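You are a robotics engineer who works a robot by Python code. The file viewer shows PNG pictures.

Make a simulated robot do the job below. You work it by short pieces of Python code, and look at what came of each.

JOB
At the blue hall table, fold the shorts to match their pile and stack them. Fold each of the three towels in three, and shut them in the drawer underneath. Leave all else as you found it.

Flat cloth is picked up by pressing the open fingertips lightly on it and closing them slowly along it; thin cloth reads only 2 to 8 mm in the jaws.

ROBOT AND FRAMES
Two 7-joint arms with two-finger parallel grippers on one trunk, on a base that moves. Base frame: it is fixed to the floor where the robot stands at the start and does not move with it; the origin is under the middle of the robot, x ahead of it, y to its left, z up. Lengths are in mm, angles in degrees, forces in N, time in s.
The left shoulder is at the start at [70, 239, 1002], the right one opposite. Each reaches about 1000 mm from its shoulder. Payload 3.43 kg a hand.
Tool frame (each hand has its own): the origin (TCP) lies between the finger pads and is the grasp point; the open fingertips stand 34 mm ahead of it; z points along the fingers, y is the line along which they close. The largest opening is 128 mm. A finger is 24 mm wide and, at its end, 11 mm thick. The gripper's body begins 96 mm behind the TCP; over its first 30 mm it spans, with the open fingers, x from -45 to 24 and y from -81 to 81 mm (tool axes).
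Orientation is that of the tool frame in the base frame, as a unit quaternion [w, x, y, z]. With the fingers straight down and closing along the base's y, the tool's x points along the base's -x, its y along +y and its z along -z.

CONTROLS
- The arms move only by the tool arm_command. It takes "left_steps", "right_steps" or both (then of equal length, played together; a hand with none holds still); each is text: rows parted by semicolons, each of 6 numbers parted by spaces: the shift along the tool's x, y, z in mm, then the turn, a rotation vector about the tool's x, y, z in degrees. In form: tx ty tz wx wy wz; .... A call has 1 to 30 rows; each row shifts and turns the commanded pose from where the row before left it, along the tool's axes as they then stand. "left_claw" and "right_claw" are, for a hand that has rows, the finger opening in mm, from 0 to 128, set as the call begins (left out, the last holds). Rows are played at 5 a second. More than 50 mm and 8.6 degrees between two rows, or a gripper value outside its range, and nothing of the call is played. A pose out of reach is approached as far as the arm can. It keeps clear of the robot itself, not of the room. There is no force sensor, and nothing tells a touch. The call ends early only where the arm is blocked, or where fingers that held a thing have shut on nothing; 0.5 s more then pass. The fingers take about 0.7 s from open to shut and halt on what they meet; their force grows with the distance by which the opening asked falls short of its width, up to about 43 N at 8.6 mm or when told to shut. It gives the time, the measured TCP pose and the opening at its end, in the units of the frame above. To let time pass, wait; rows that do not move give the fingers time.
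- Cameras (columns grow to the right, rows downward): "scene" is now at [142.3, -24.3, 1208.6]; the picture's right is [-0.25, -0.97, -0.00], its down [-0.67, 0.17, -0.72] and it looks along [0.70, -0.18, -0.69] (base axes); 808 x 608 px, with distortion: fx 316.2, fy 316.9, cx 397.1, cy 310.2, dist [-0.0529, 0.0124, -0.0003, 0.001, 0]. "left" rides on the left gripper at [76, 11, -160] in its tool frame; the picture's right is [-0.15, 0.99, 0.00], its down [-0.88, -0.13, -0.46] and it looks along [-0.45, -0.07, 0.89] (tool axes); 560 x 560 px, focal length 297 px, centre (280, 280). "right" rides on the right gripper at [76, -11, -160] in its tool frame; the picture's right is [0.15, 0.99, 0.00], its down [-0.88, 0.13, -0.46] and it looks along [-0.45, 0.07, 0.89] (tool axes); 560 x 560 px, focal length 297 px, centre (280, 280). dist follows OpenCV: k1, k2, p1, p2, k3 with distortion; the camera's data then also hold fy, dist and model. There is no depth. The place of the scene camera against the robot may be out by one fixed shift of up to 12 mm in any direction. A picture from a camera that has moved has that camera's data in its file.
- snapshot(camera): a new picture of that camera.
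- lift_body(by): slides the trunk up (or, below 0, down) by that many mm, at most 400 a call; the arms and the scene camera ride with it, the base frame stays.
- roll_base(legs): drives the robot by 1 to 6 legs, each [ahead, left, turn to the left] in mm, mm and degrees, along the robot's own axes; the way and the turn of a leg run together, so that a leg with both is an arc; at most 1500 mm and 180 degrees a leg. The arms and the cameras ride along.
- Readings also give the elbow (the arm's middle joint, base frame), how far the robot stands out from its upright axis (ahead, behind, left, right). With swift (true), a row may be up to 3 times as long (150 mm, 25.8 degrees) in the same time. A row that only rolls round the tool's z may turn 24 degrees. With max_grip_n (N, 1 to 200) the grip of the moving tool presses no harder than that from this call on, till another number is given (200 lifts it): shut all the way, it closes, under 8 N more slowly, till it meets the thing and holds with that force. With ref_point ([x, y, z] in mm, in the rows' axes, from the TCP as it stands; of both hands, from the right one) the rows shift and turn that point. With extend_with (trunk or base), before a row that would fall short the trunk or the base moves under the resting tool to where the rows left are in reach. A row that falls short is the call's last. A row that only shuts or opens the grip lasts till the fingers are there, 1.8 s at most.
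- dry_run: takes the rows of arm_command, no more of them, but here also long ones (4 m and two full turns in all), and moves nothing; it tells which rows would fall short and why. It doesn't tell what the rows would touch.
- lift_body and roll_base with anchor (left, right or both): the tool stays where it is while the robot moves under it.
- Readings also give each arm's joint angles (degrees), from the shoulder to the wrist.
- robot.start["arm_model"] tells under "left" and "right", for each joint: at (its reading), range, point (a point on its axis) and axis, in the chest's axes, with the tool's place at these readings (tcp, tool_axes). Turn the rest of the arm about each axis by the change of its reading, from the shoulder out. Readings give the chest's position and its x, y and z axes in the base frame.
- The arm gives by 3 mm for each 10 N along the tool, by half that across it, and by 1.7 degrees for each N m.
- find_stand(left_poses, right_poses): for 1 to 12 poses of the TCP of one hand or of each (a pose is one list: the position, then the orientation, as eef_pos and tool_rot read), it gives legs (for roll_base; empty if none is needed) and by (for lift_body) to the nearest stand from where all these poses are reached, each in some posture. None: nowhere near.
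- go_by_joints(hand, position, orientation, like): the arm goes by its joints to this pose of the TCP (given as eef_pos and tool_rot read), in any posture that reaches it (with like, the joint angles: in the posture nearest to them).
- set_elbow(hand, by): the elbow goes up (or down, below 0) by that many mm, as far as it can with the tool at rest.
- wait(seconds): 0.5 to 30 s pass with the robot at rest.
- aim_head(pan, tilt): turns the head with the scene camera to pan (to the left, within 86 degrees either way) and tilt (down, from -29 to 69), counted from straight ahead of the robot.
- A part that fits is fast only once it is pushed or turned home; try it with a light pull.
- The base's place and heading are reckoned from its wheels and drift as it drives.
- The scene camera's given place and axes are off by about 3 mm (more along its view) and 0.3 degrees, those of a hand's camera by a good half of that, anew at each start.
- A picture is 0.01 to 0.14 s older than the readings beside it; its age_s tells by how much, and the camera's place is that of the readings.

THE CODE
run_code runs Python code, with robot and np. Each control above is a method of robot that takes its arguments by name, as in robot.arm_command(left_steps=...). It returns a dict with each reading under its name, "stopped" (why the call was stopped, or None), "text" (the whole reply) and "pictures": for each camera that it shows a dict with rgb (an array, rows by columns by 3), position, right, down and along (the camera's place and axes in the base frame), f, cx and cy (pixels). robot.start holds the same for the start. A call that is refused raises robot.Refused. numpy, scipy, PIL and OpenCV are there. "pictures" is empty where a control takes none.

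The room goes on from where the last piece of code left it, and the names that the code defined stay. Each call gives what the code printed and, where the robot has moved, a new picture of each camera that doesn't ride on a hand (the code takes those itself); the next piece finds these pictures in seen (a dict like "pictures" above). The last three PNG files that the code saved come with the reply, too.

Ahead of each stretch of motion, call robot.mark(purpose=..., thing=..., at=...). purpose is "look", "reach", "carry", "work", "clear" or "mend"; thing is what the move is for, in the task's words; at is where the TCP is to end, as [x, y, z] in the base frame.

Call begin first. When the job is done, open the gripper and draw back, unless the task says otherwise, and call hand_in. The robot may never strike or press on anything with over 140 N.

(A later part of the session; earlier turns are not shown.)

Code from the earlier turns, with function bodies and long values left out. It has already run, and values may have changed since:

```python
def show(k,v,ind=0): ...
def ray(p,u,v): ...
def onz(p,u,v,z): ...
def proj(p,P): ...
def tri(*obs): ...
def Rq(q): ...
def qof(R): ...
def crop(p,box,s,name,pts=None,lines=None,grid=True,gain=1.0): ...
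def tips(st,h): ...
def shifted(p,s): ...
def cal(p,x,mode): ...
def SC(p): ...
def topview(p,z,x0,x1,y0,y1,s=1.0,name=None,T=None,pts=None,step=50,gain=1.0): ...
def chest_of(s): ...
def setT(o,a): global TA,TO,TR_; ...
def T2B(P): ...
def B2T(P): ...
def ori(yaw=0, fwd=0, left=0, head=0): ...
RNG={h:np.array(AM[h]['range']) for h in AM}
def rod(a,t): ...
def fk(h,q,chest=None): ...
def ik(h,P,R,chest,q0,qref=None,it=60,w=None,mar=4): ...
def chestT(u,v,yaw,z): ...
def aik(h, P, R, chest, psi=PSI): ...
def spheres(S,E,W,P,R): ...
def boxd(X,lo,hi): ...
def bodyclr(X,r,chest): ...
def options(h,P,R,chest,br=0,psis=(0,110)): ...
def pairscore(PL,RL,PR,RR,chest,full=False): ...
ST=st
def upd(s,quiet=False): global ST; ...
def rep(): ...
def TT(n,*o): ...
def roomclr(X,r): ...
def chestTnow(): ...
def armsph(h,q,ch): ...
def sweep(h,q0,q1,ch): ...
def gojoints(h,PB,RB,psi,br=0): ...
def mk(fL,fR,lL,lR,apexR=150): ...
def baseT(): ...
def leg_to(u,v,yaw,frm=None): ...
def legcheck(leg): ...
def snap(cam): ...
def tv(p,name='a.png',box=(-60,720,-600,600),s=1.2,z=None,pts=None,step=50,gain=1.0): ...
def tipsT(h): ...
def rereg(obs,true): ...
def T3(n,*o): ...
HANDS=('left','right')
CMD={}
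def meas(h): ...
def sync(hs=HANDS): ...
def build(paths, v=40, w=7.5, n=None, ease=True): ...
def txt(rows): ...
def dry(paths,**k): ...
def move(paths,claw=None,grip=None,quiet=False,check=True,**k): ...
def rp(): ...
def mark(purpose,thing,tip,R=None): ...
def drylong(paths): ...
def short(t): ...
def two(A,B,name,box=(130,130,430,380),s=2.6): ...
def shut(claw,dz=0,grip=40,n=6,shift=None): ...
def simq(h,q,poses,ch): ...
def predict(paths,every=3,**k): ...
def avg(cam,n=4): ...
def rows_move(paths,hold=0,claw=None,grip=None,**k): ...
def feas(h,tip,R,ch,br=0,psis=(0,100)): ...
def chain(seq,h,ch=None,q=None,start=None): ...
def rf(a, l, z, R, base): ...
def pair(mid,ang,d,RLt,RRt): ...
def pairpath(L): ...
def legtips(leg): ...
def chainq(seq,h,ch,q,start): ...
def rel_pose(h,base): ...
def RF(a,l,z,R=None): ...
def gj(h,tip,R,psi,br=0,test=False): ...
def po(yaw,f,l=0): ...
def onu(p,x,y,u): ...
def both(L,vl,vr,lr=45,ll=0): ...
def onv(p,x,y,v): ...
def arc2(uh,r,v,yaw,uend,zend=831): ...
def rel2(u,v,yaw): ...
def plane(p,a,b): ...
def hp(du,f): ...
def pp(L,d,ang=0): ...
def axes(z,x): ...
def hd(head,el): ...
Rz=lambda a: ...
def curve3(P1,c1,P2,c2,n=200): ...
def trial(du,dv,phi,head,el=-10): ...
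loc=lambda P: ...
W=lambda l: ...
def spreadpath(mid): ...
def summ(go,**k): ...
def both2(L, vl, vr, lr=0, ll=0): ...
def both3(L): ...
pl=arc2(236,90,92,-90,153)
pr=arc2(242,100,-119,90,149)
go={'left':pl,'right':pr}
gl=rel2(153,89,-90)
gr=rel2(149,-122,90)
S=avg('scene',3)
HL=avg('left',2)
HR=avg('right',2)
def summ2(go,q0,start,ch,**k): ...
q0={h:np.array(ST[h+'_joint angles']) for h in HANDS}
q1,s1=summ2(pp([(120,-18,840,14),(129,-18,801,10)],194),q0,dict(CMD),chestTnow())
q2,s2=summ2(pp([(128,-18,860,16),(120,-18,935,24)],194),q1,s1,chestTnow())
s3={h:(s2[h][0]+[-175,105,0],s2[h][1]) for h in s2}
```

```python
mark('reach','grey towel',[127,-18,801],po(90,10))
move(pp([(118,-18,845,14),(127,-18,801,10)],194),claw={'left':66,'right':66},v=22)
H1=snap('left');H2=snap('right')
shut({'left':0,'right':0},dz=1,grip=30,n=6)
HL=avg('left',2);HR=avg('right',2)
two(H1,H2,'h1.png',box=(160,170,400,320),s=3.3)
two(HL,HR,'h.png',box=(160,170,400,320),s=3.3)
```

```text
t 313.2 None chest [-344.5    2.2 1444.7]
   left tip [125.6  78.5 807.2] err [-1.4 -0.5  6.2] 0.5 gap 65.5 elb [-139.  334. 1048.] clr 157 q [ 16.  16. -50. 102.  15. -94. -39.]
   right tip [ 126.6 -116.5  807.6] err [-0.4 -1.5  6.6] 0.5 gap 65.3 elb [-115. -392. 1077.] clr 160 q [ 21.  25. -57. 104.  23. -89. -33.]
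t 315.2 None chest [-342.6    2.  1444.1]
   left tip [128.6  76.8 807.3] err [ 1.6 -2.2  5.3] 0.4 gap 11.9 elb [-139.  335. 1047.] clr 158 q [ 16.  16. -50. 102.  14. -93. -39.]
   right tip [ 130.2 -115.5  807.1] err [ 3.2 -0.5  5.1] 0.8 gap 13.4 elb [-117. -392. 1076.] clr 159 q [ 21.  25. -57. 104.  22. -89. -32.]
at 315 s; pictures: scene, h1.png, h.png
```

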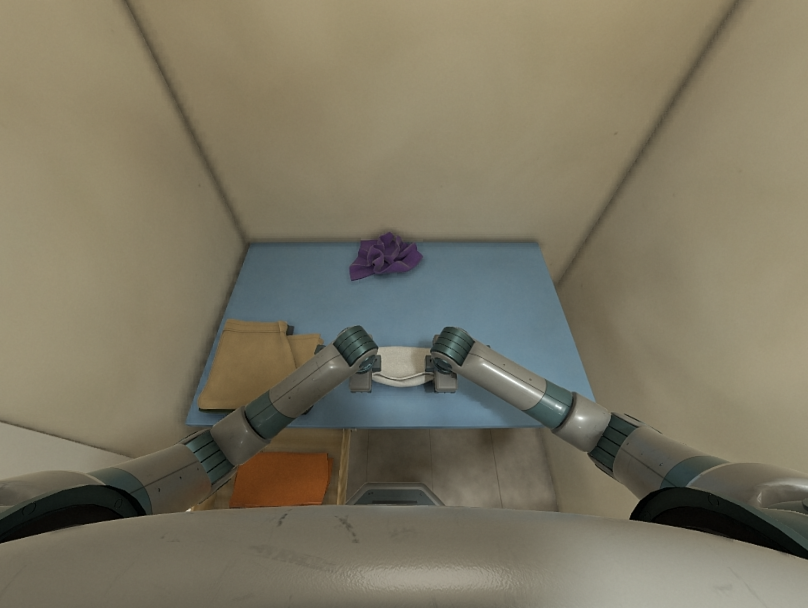

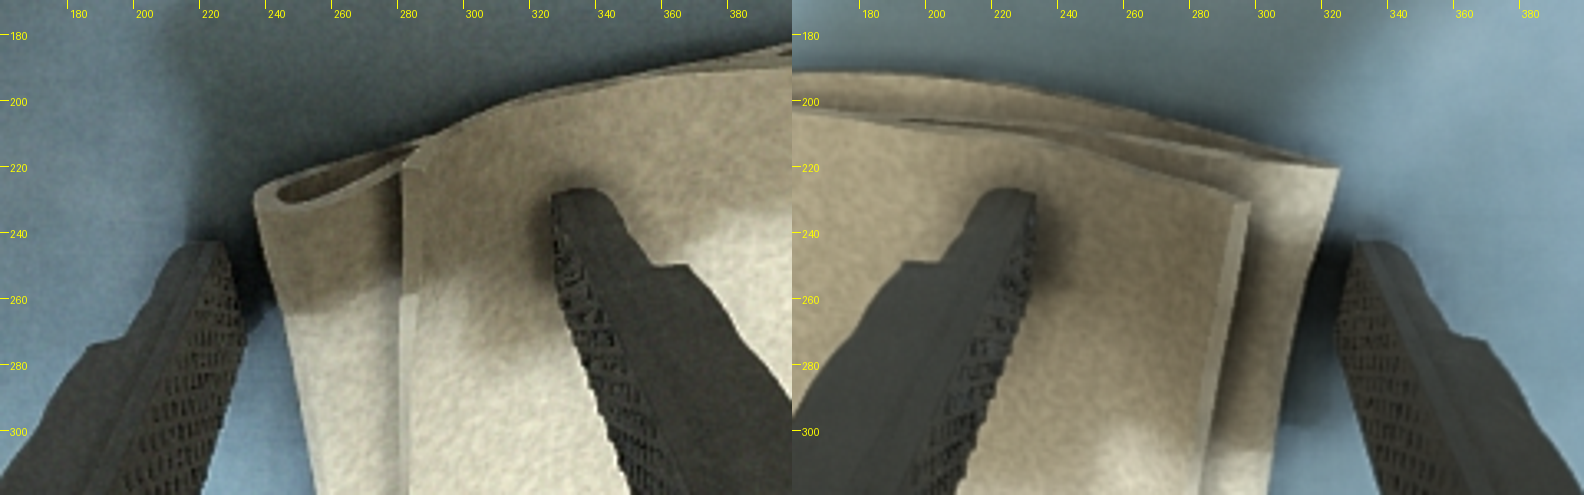

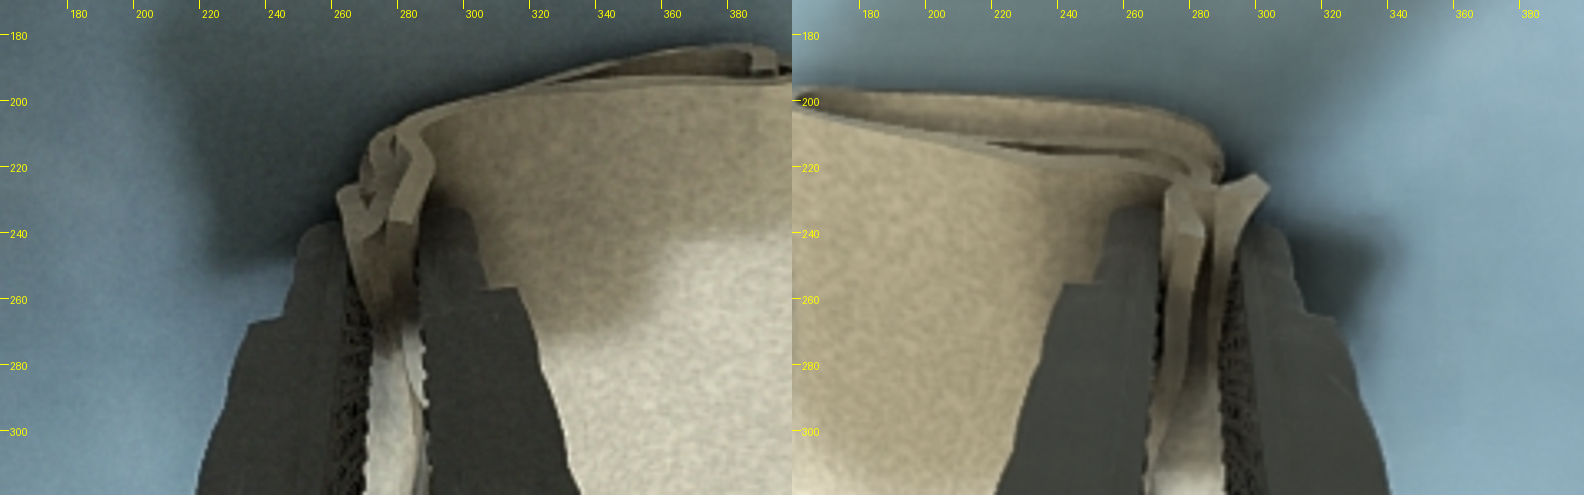

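```python
mark('carry','grey towel',[-136,312,704],po(90,23))
move(pp([(131,-18,850,15),(125,-18,925,24)],194),v=30)
S=snap('scene');HL=snap('left');HR=snap('right')
two(HL,HR,'h.png',box=(160,130,400,330),s=3.3)
leg=leg_to(-520,105,0);print(leg);legcheck(leg);legtips(leg)
```

```text
t 317.2 None chest [-340.8    2.  1443.9]
   left tip [124.8  78.7 925.4] err [-0.2 -0.3  0.4] 0.4 gap 9.7 elb [-141.  353. 1052.] clr 139 q [  16.   19.  -52.  124.    5. -104.  -34.]
   right tip [ 125.5 -116.2  925.3] err [ 0.5 -1.2  0.3] 0.5 gap 11.6 elb [-118. -415. 1086.] clr 166 q [  21.   28.  -58.  126.   12. -100.  -26.]
[-173.6, 103.4, 0.18]
   [-346.5    1.3] [140, 163]
   [-375.4   18.6] [123, 147]
   [-404.3   35.9] [107, 133]
   [-433.2   53.2] [96, 122]
   [-462.1   70.5] [91, 115]
   [-491.1   87.7] [94, 112]
   [-520.  105.] [102, 112]
   [array([125.,  79., 925.]), array([ 125., -116.,  925.])]
   [array([ 96.,  96., 925.]), array([ 97., -99., 925.])]
   [array([ 67., 114., 925.]), array([ 68., -81., 925.])]
   [array([ 38., 131., 925.]), array([ 39., -64., 925.])]
   [array([  9., 149., 925.]), array([ 10., -46., 925.])]
   [array([-20., 166., 925.]), array([-19., -29., 925.])]
   [array([-49., 184., 925.]), array([-48., -11., 925.])]
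at 317 s; pictures: scene, h.png
```

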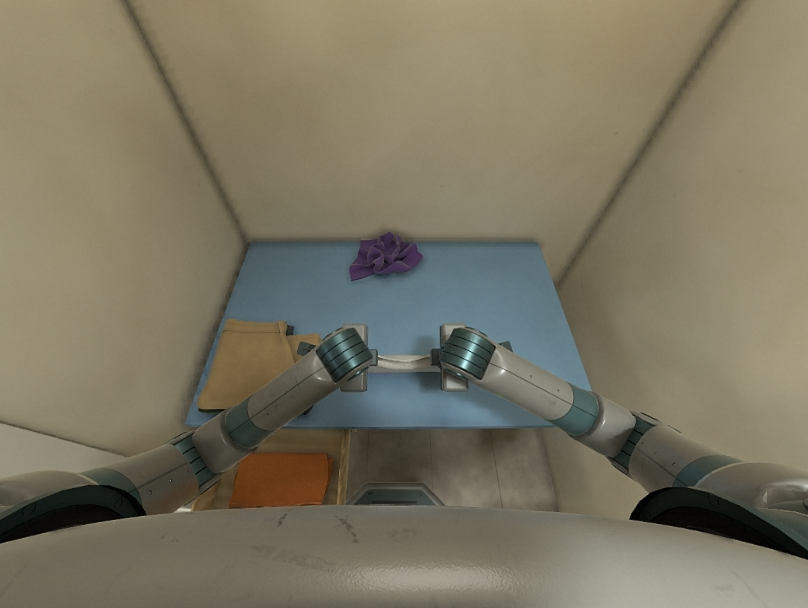

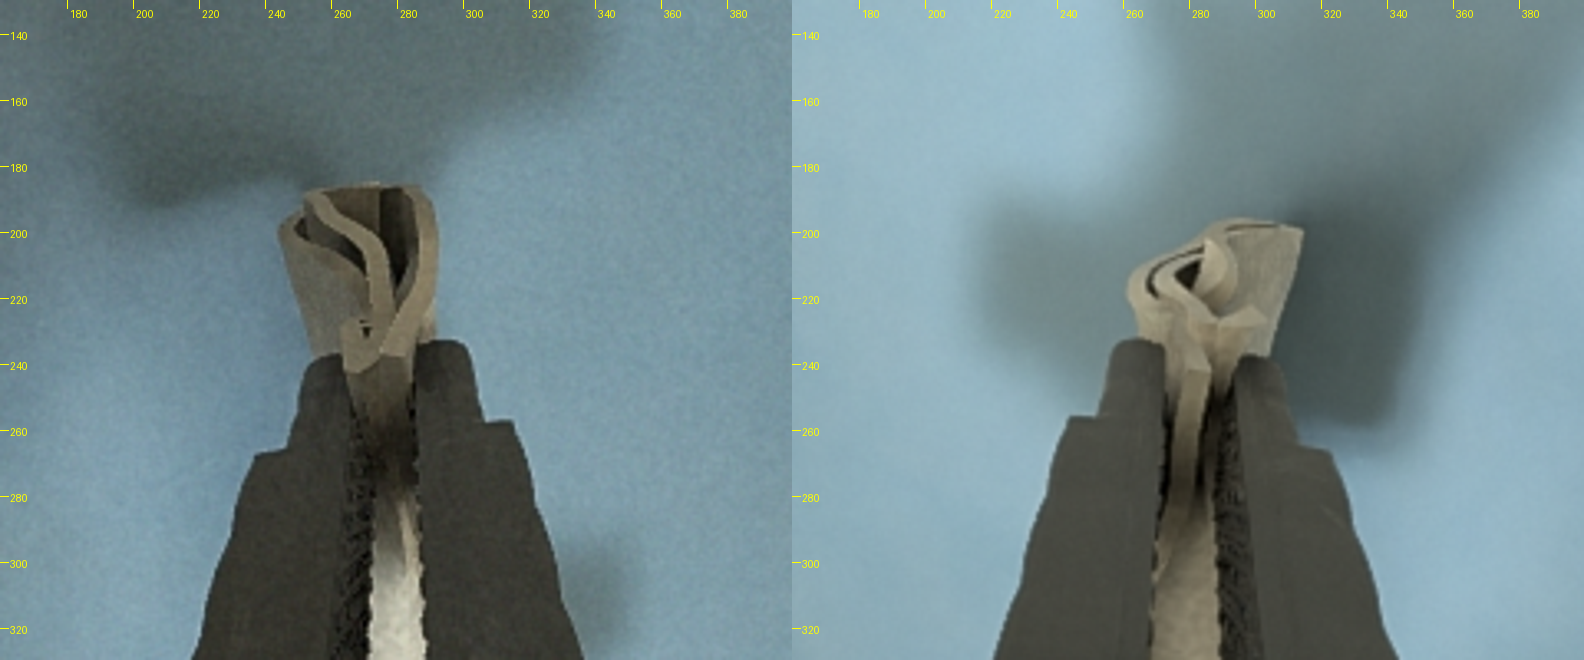

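```python
upd(robot.roll_base(legs=[leg]),True)
base_before=dict(CMD);sync();rp();print(baseT())
S=avg('scene',3)
tv(S,'a.png')
tv(S,'t.png',box=(-340,60,60,560),s=2.2,z=675,step=20,gain=1.3)
```

```text
t 321.3 None chest [-517.5  104.5 1443.8]
   left tip [-52.9 185.6 924.6] err [0. 0. 0.] 0.0 gap 9.7 elb [-322.  459. 1051.] clr 103 q [  16.   19.  -52.  124.    5. -104.  -34.]
   right tip [-50.3  -9.2 924.6] err [0. 0. 0.] 0.0 gap 11.6 elb [-292. -310. 1086.] clr 111 q [  21.   28.  -58.  126.   12. -100.  -26.]
(np.float64(-519.9870399682551), np.float64(103.49223964127498), np.float64(0.4173073877818405))
at 321 s; pictures: scene, a.png, t.png
```

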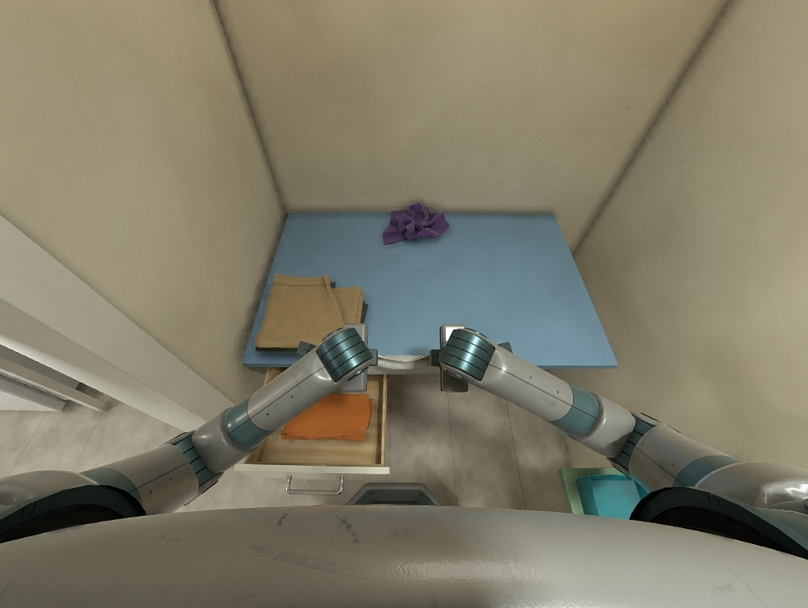

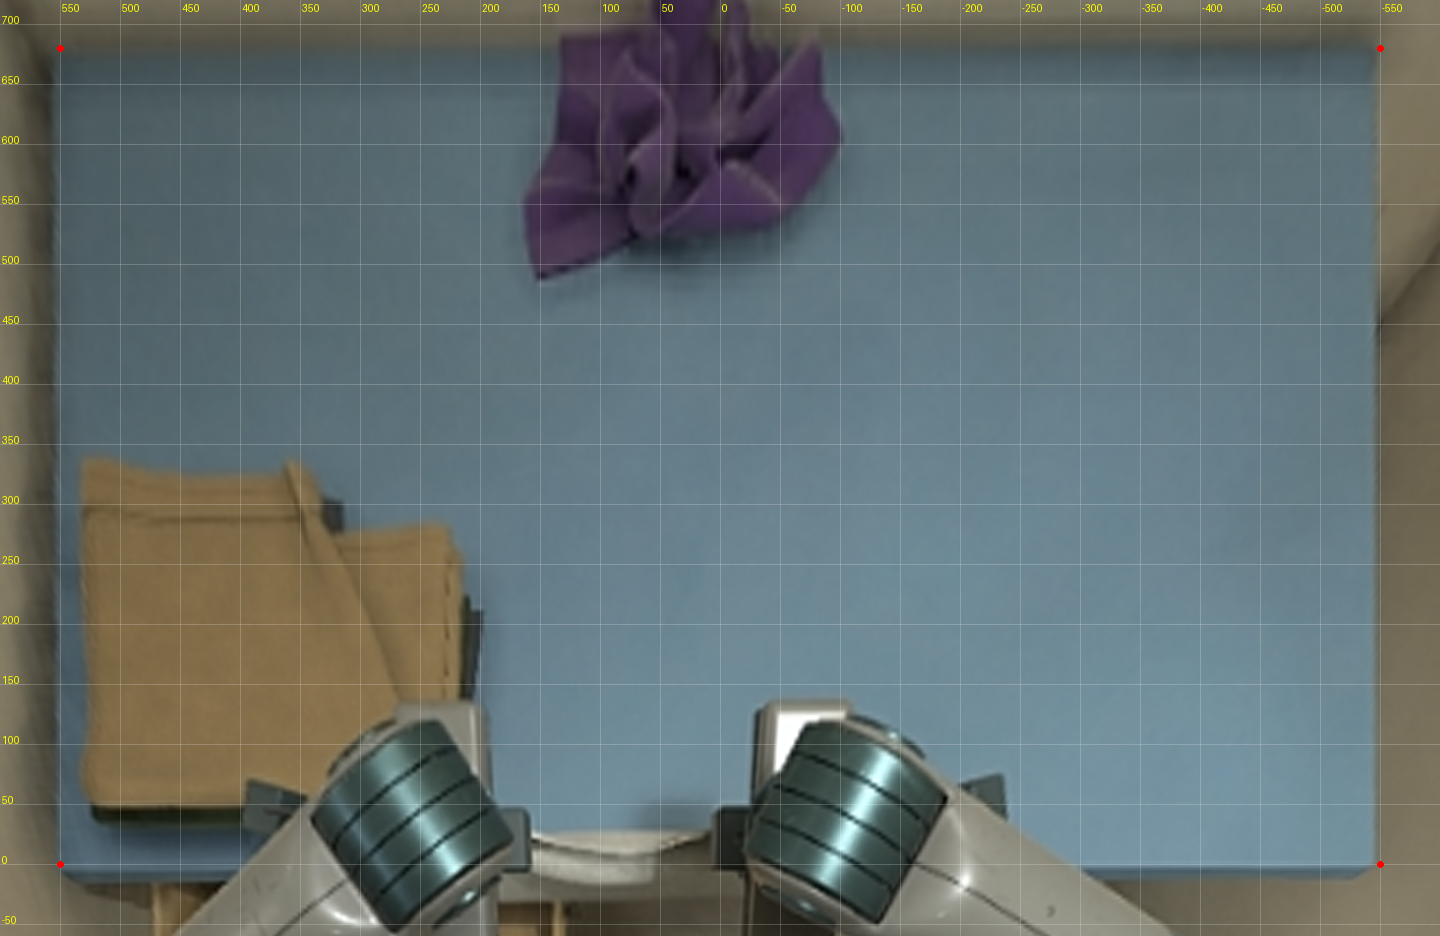

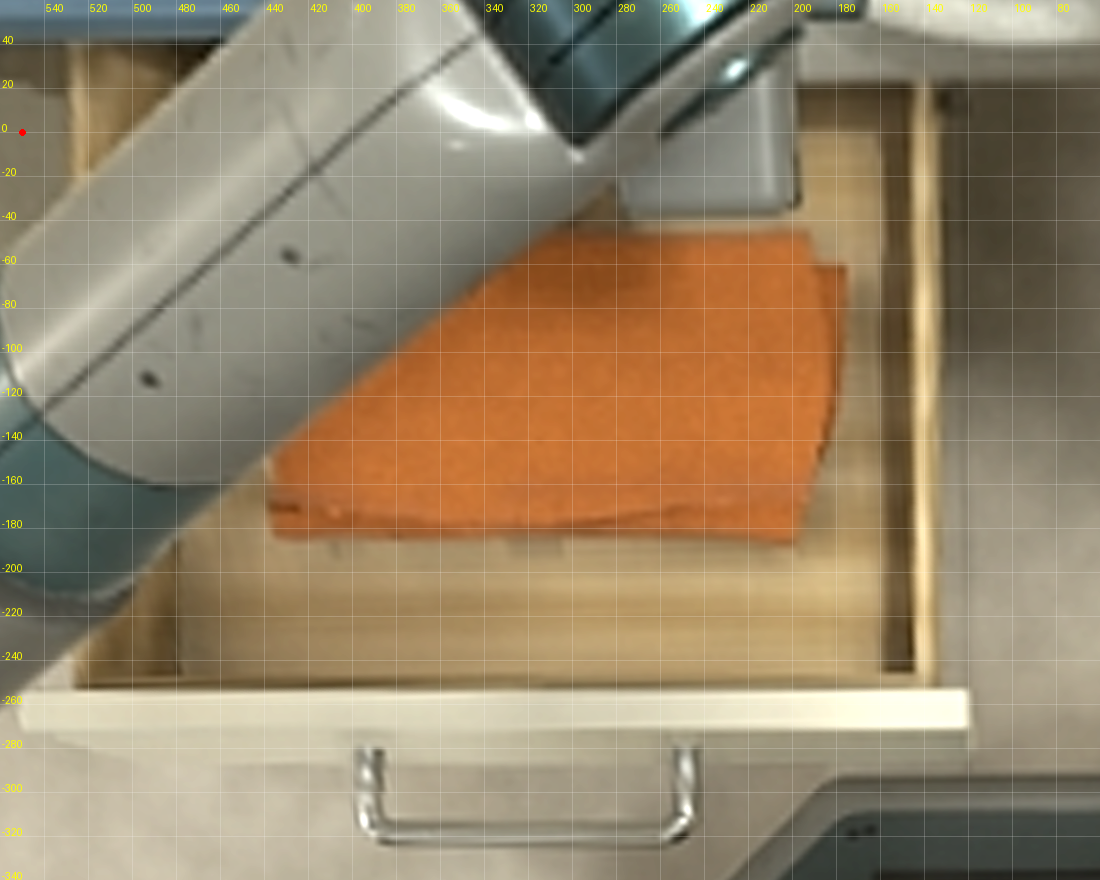

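```python
CARRY=[(-66,190,922,25),(-76,290,895,24),(-74,316,840,22),(-66,316,800,23),(-44,316,790,26)]
LAY=[(-50,316,768,27),(-92,316,733,27),(-135,316,703,23)]
predict(pp(CARRY+LAY,194),every=2,v=35)
```

```text
left 15 rows
    1 [-60. 235. 924.] q [  14.   25.  -50.  127.    8. -101.  -35.] e 0 elb [-340.  506. 1062.] clr 96 121
    3 [-67. 300. 921.] q [ 10.  34. -45. 130.  12. -94. -36.] e 0 elb [-369.  569. 1087.] clr 102 144
    5 [-75. 368. 905.] q [  5.  44. -41. 129.  17. -84. -37.] e 0 elb [-401.  628. 1124.] clr 78 171
    7 [-75. 409. 861.] q [  2.  47. -39. 122.  19. -74. -39.] e 0 elb [-417.  647. 1140.] clr 53 201
    9 [-62. 413. 798.] q [  2.  44. -41. 111.  15. -65. -41.] e 0 elb [-421.  627. 1121.] clr 49 210
    11 [-66. 413. 751.] q [ -1.  41. -41. 104.   8. -56. -40.] e 0 elb [-438.  610. 1106.] clr 49 196
    13 [-121.  413.  712.] q [ -6.  40. -42. 102.   5. -53. -38.] e 0 elb [-468.  607. 1103.] clr 52 165
    14 [-135.  413.  703.] q [ -7.  40. -43. 101.   5. -53. -38.] e 0 elb [-473.  606. 1103.] clr 56 160
right 15 rows
    1 [-59.  40. 924.] q [  22.   22.  -61.  123.    8. -103.  -25.] e 0 elb [-282. -264. 1071.] clr 98 115
    3 [-68. 106. 921.] q [  22.   13.  -65.  119.    3. -106.  -23.] e 0 elb [-274. -201. 1058.] clr 106 95
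    5 [-75. 174. 905.] q [  23.    5.  -69.  110.    0. -105.  -21.] e 0 elb [-272. -138. 1053.] clr 141 54
    7 [-75. 215. 861.] q [ 22.   0. -70.  99.  -1. -98. -20.] e 0 elb [-278. -103. 1051.] clr 165 31
    9 [-62. 219. 798.] q [ 21.  -0. -71.  88.  -3. -87. -18.] e 0 elb [-285.  -99. 1049.] clr 167 25
    11 [-66. 219. 751.] q [ 19.  -1. -74.  80.  -8. -79. -14.] e 0 elb [-300.  -96. 1043.] clr 166 17
    13 [-121.  219.  712.] q [ 15.  -1. -76.  78. -10. -77. -12.] e 0 elb [-332.  -96. 1033.] clr 160 2
    14 [-135.  219.  703.] q [ 14.  -1. -76.  77.  -9. -76. -12.] e 0 elb [-338.  -95. 1031.] clr 160 -2
every row is in reach
at 322 s; pictures: scene
```

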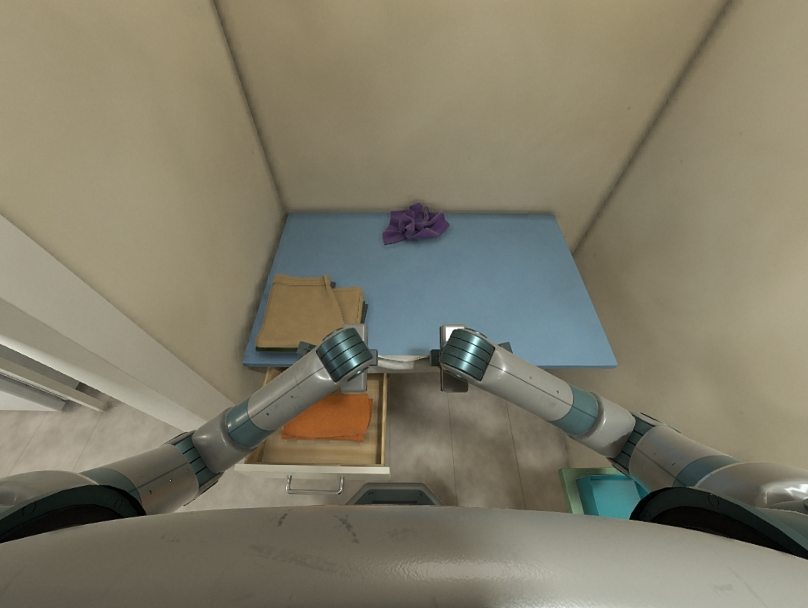

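```python
mark('carry','grey towel',[-135,316,703],po(90,23))
move(pp(CARRY,194),v=35)
HL=snap('left');HR=snap('right')
two(HL,HR,'h1.png',box=(130,110,430,330),s=2.8)
```

```text
t 326.2 None chest [-518.7  107.6 1443.8]
   left tip [-44.2 414.2 789.6] err [-0.2  1.2 -0.4] 0.3 gap 9.7 elb [-420.  621. 1117.] clr 47 q [  2.  43. -41. 108.  13. -62. -41.]
   right tip [-44.9 219.4 790.3] err [-0.9  0.4  0.3] 0.3 gap 11.6 elb [-283.  -98. 1050.] clr 171 q [ 22.  -0. -71.  85.  -5. -84. -18.]
at 326 s; pictures: scene, h1.png
```

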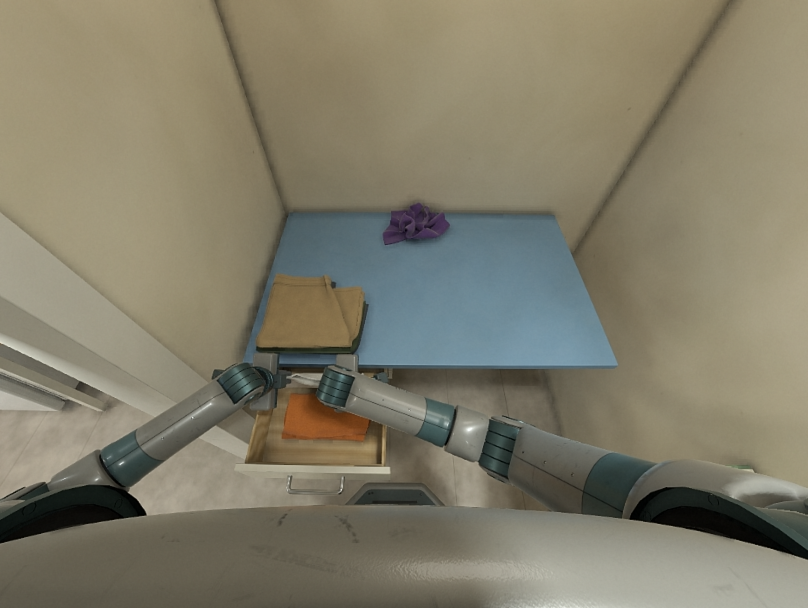

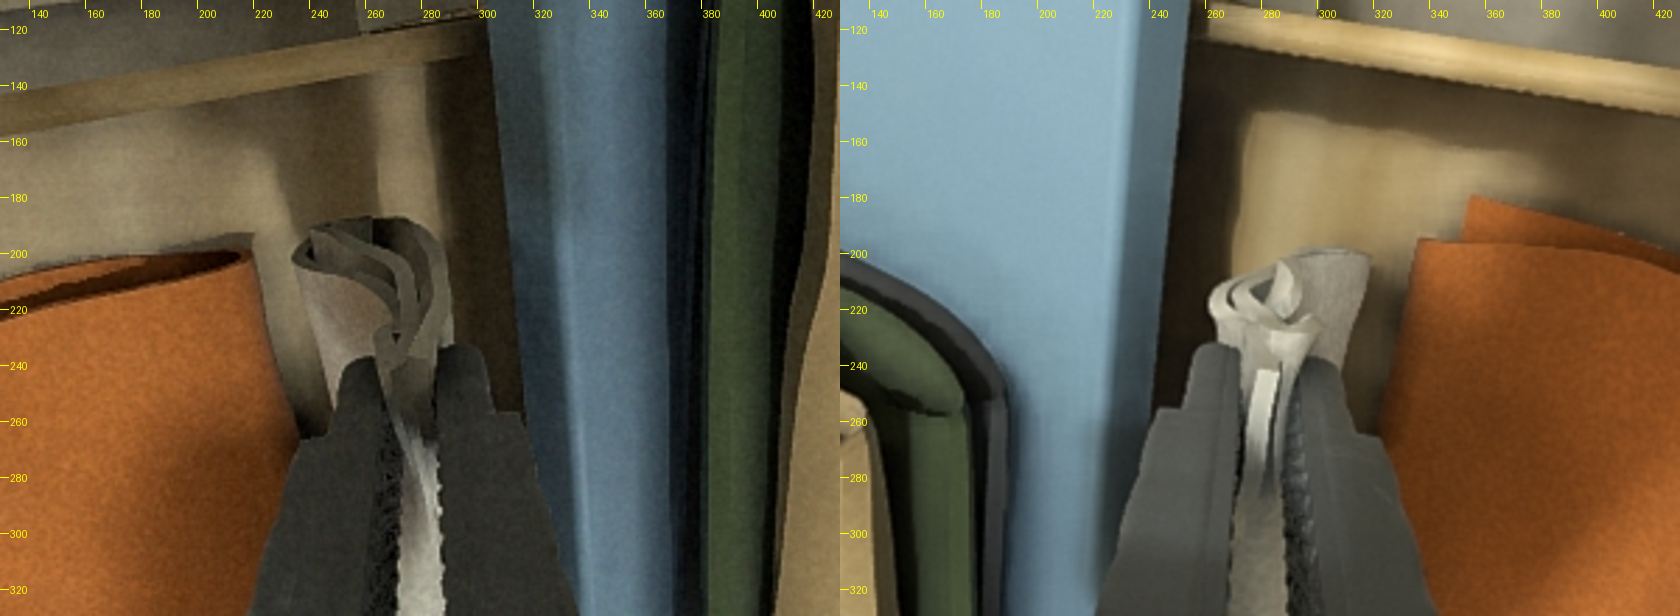

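```python
LAY=[(-70,316,776,27),(-96,316,740,27),(-135,316,703,23)]
move(pp(LAY,194),v=20)
HL=avg('left',2);HR=avg('right',2)
two(HL,HR,'h1.png',box=(130,130,430,350),s=2.8)
```

```text
t 329.2 None chest [-519.8  107.6 1443.4]
   left tip [-135.3  413.5  702.6] err [-0.3  0.5 -0.4] 0.3 gap 9.7 elb [-474.  608. 1104.] clr 54 q [ -7.  41. -43. 102.   5. -52. -37.]
   right tip [-135.6  219.2  702.9] err [-0.6  0.2 -0.1] 0.3 gap 11.6 elb [-340.  -96. 1030.] clr 161 q [ 14.  -1. -76.  78. -10. -77. -11.]
at 329 s; pictures: scene, h1.png
```

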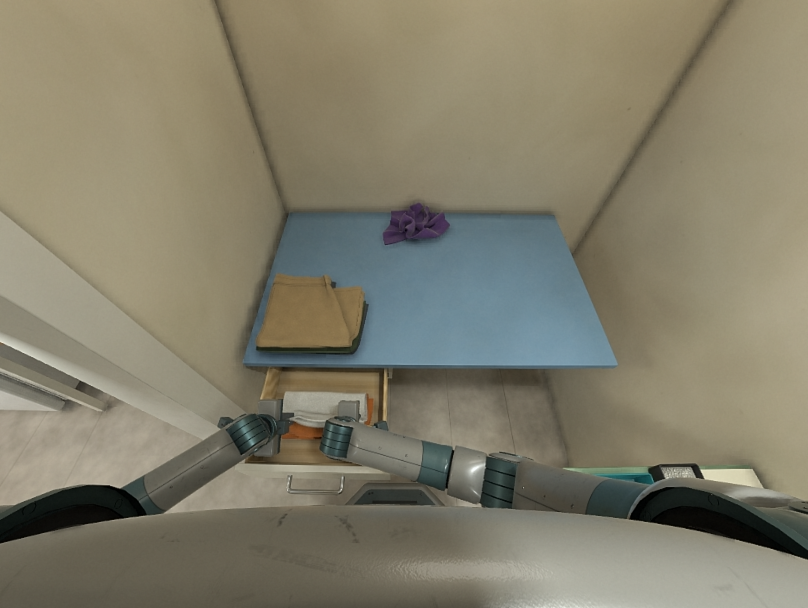

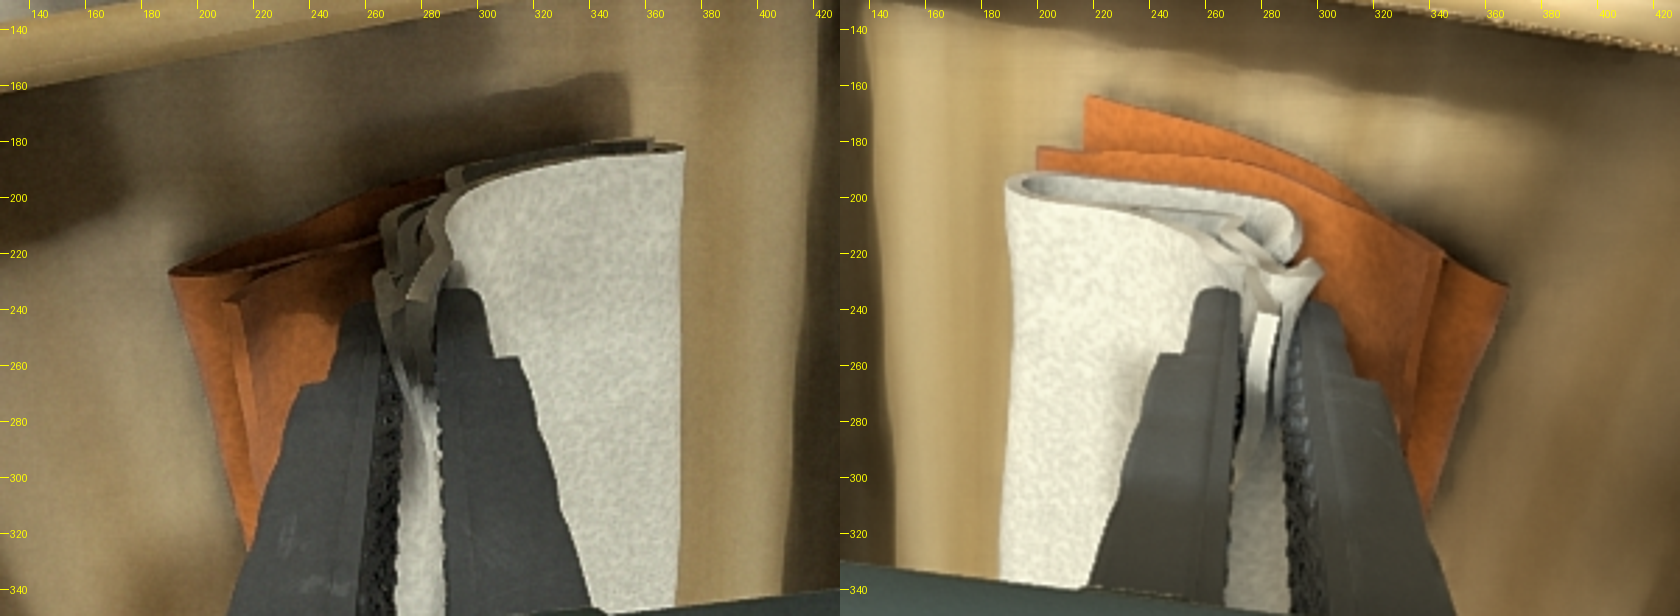

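```python
RELD=[(-138,316,704,22),(-162,316,706,14),(-191,316,711,6),(-194,316,760,8),(-165,290,860,18),(-130,190,935,26)]
summ(pp(RELD,194),v=30)
mark('clear','grey towel',[-130,190,935],po(90,26))
rows_move(pp(RELD,194),hold=2,claw={'left':32,'right':32},v=30)
S=avg('scene',3);HL=avg('left',2);HR=avg('right',2)
tv(S,'t.png',box=(-340,60,60,560),s=2.2,z=695,step=20,gain=1.3)
two(HL,HR,'h1.png',box=(0,0,560,380),s=1.5)
```

```text
left 13 q [  4.  34. -49. 139.   4. -99. -33.] elb [-407.  569. 1077.] clr 55 80 mar [ 61.  57.  98.   5. 141.  16. 130.] dq 8.0 e 0
   right 13 q [  19.   16.  -71.  128.   -1. -111.  -19.] elb [-302. -216. 1051.] clr 93 -1 mar [ 80.  22.  72.  16. 157.   4. 153.] dq 7.0 e 0
   dist [194, 194, 194, 194, 194, 194, 194, 194, 194, 194, 193, 193, 194]
t 333.5 None chest [-519.2  106.5 1443.7]
   left tip [-130.6  287.7  935.1] err [-0.6  0.7  0.1] 0.1 gap 31.6 elb [-410.  568. 1079.] clr 147 q [  4.  34. -48. 139.   4. -99. -33.]
   right tip [-130.5   93.6  935.1] err [-0.5  0.6  0.1] 0.2 gap 31.5 elb [-303. -215. 1049.] clr 93 q [  19.   15.  -71.  128.   -2. -112.  -19.]
at 333 s; pictures: scene, t.png, h1.png
```

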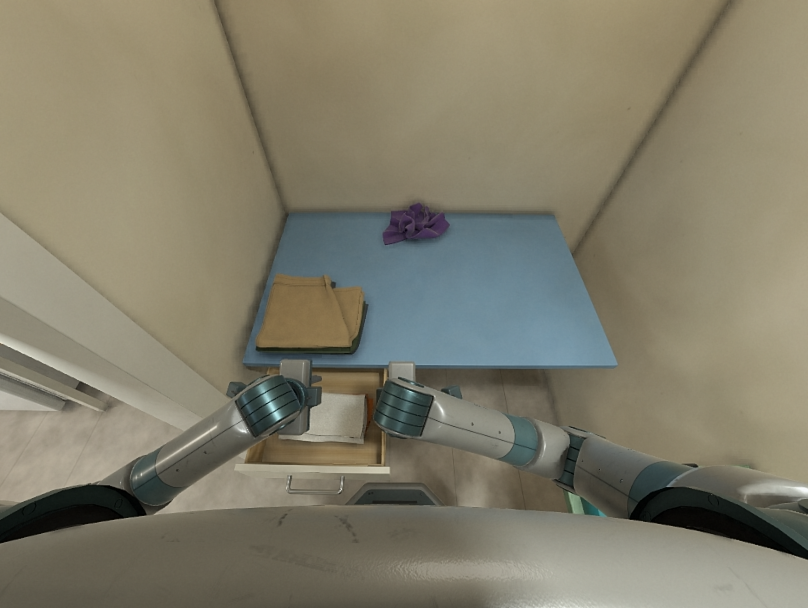

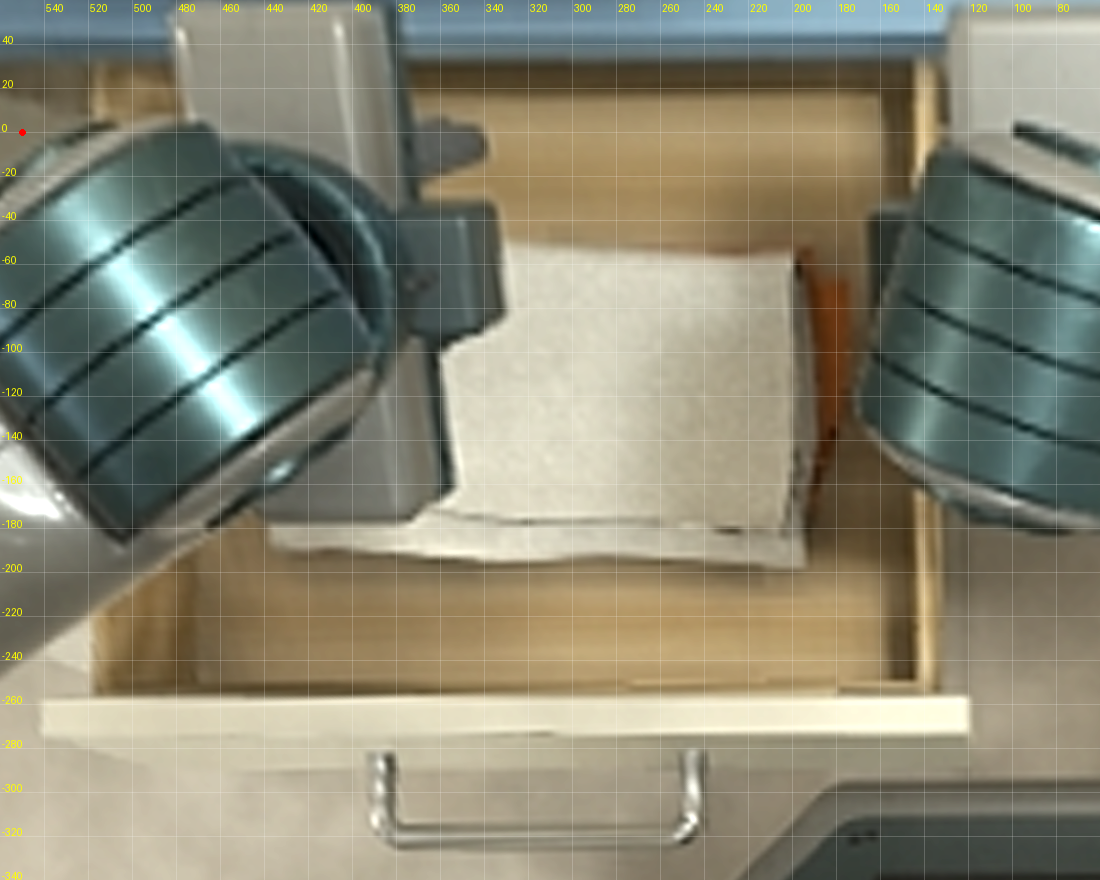

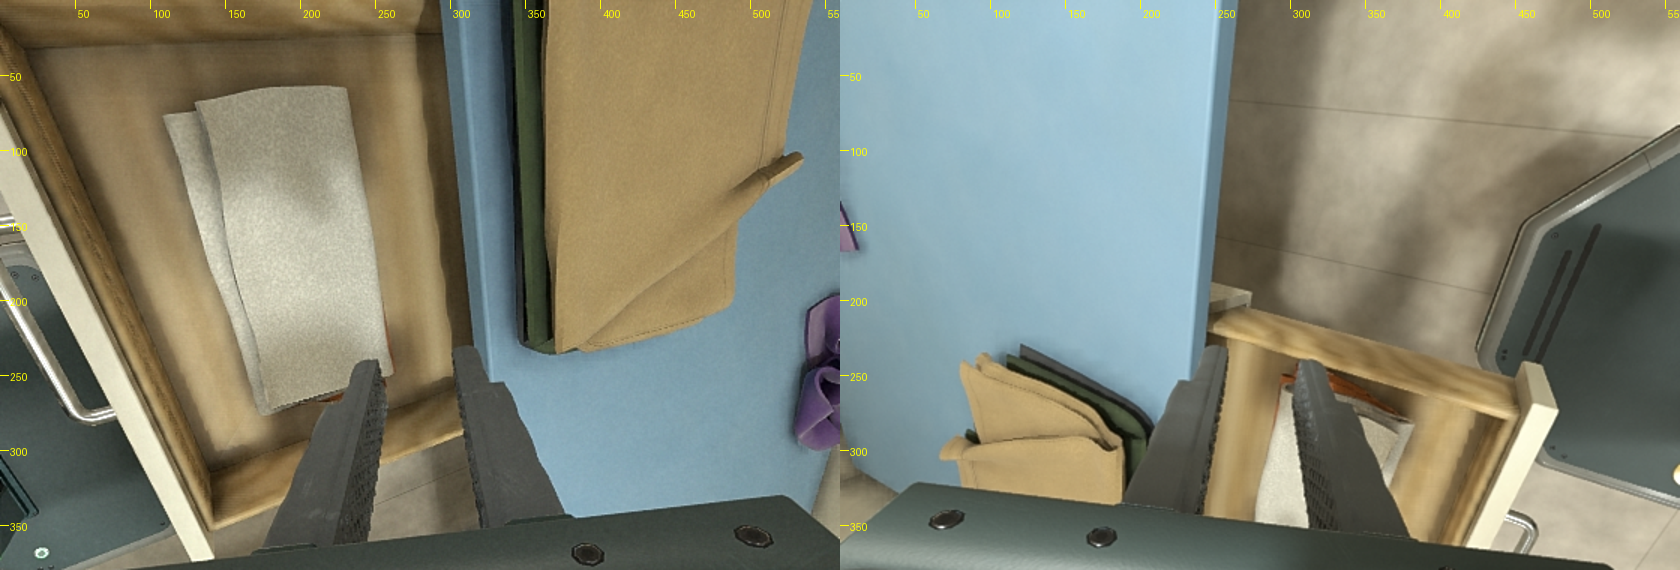

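```python
for (u0,v0) in [(-335,5),(-310,5),(-285,5),(-250,5)]:
  for z in (1443,1390):
    ch=chestT(u0+4,v0,0,z)
    print(u0,v0,z)
    for f in (5,15,25,32):
        print('    ',f,feas('left',[515,131,800],ori(18,f,0,18),ch,psis=(-10,60)))
leg=leg_to(-310,5,0);print(leg);legcheck(leg);legtips(leg)
```

```text
-335 5 1443
     5 out of reach
     15 out of reach
     25 out of reach
     32 out of reach
-335 5 1390
     5 out of reach
     15 out of reach
     25 out of reach
     32 -10..60  [ 49.  -4. -34.  31.  -1. -54.  50.] clr 143
-310 5 1443
     5 out of reach
     15 out of reach
     25 out of reach
     32 -10..60  [ 47.  -6. -35.  25.  -4. -47.  53.] clr 143
-310 5 1390
     5 out of reach
     15 out of reach
     25 -10..60  [ 48.  -3. -34.  37.   6. -62.  46.] clr 159
     32 -10..60  [ 43.  -1. -35.  45.  -2. -61.  51.] clr 143
-285 5 1443
     5 out of reach
     15 out of reach
     25 -10..60  [ 45.  -3. -35.  33.   4. -56.  48.] clr 159
     32 -10..60  [ 40.  -2. -36.  41.  -5. -55.  54.] clr 143
-285 5 1390
     5 out of reach
     15 -10..60  [ 51.  -2. -33.  33.  14. -69.  40.] clr 146
     25 -10..60  [ 43.  -0. -34.  48.   5. -68.  47.] clr 159
     32 -10..60  [ 39.   1. -35.  54.  -3. -66.  51.] clr 143
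-250 5 1443
     5 out of reach
     15 -10..60  [ 45.  -2. -34.  36.  13. -66.  43.] clr 146
     25 -10..60  [ 38.   0. -36.  49.   3. -64.  50.] clr 159
     32 -10..60  [ 34.   1. -37.  54.  -5. -62.  55.] clr 143
-250 5 1390
     5 -10..60  [ 53.  -2. -33.  31.  22. -76.  37.] clr 122
     15 -10..60  [ 44.   1. -34.  50.  13. -77.  44.] clr 146
     25 -10..60  [ 38.   3. -35.  60.   4. -74.  49.] clr 159
     32 -10..60  [ 34.   3. -36.  64.  -4. -71.  52.] clr 143
[209.5, -99.2, -0.42]
   [-519.9  103.4] [148, 92]
   [-484.9   87.1] [120, 85]
   [-449.8   70.8] [87, 84]
   [-414.9   54.4] [58, 93]
   [-379.9   37.9] [35, 108]
   [-344.9   21.5] [23, 130]
   [-310.    5.] [27, 155]
   [array([-131.,  288.,  935.]), array([-131.,   94.,  935.])]
   [array([-95., 271., 935.]), array([-95.,  77., 935.])]
   [array([-60., 254., 935.]), array([-60.,  60., 935.])]
   [array([-25., 237., 935.]), array([-26.,  43., 935.])]
   [array([ 10., 220., 935.]), array([  9.,  26., 935.])]
   [array([ 45., 203., 935.]), array([ 44.,   9., 935.])]
   [array([ 81., 186., 935.]), array([ 79.,  -8., 935.])]
at 333 s; pictures: none, as the robot has not moved
```

```python
leg=leg_to(-295,-14,0);print(leg);legcheck(leg)
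print(feas('left',[515,131,800],ori(18,28,0,18),chestT(-291,-13,0,1443),psis=(-10,60)))
print(ST.keys())
print([ (k,ST[k]) for k in ST if 'stand' in k or 'out' in k])
```

```text
[224.4, -118.2, -0.42]
   [-519.9  103.4] [148, 92]
   [-482.3   84. ] [117, 84]
   [-444.8   64.5] [83, 84]
   [-407.4   44.9] [55, 95]
   [-369.9   25.3] [36, 114]
   [-332.5    5.7] [32, 139]
   [-295.1  -14. ] [44, 161]
-10..60  [ 44.  -2. -34.  34.   1. -54.  48.] clr 152
dict_keys(['stopped', 'text', 't', 'left_eef_pos', 'left_tool_rot', 'left_finger_gap', 'left_joint angles', 'left_elbow', 'right_eef_pos', 'right_tool_rot', 'right_finger_gap', 'right_joint angles', 'right_elbow', "left joints allow a turn about the tool's z of", "right joints allow a turn about the tool's z of", 'trunk travel left (down, up)', 'robot x, y, heading', 'stands out', 'chest position', 'chest axes', 'head pan, tilt', 'pictures'])
[("left joints allow a turn about the tool's z of", [220.0, -130.0]), ("right joints allow a turn about the tool's z of", [120.0, -240.0]), ('stands out', [420.0, 300.0, 550.0, 400.0])]
at 333 s; pictures: none, as the robot has not moved
```

```python
l1=leg_to(-420,-6,0);l2=leg_to(-295,-14,0,frm=(-420,-6,0));print(l1,l2);legcheck(l1)
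mark('reach','purple towel',[515,131,800],ori(18,28,0,18))
s=robot.roll_base(legs=[l1,l2]);upd(s,True);print(s['stopped']);sync();rp();print(baseT())
S=avg('scene',4)
tv(S,'a.png')
tv(S,'t.png',box=(440,700,-140,220),s=3.2,z=802,step=20,gain=1.6)
```

```text
[99.5, -109.8, -0.42] [125.0, -8.0, 0.0]
   [-519.9  103.4] [148, 92]
   [-503.2   85.2] [138, 85]
   [-486.5   67. ] [124, 79]
   [-469.8   48.8] [111, 77]
   [-453.2   30.5] [102, 78]
   [-436.6   12.3] [96, 82]
   [-420.   -6.] [93, 88]
None
t 336.5 None chest [-291.6  -13.5 1443.7]
   left tip [ 98.4 164.8 935.6] err [0. 0. 0.] 0.0 gap 31.6 elb [-179.  448. 1079.] clr 44 q [  4.  34. -48. 139.   4. -99. -33.]
   right tip [ 96.5 -29.  935.5] err [0. 0. 0.] 0.0 gap 31.5 elb [ -76. -336. 1049.] clr 160 q [  19.   15.  -71.  128.   -2. -112.  -19.]
(np.float64(-295.8495734409872), np.float64(-15.640485076737964), np.float64(0.11730738778184069))
at 337 s; pictures: scene, a.png, t.png
```

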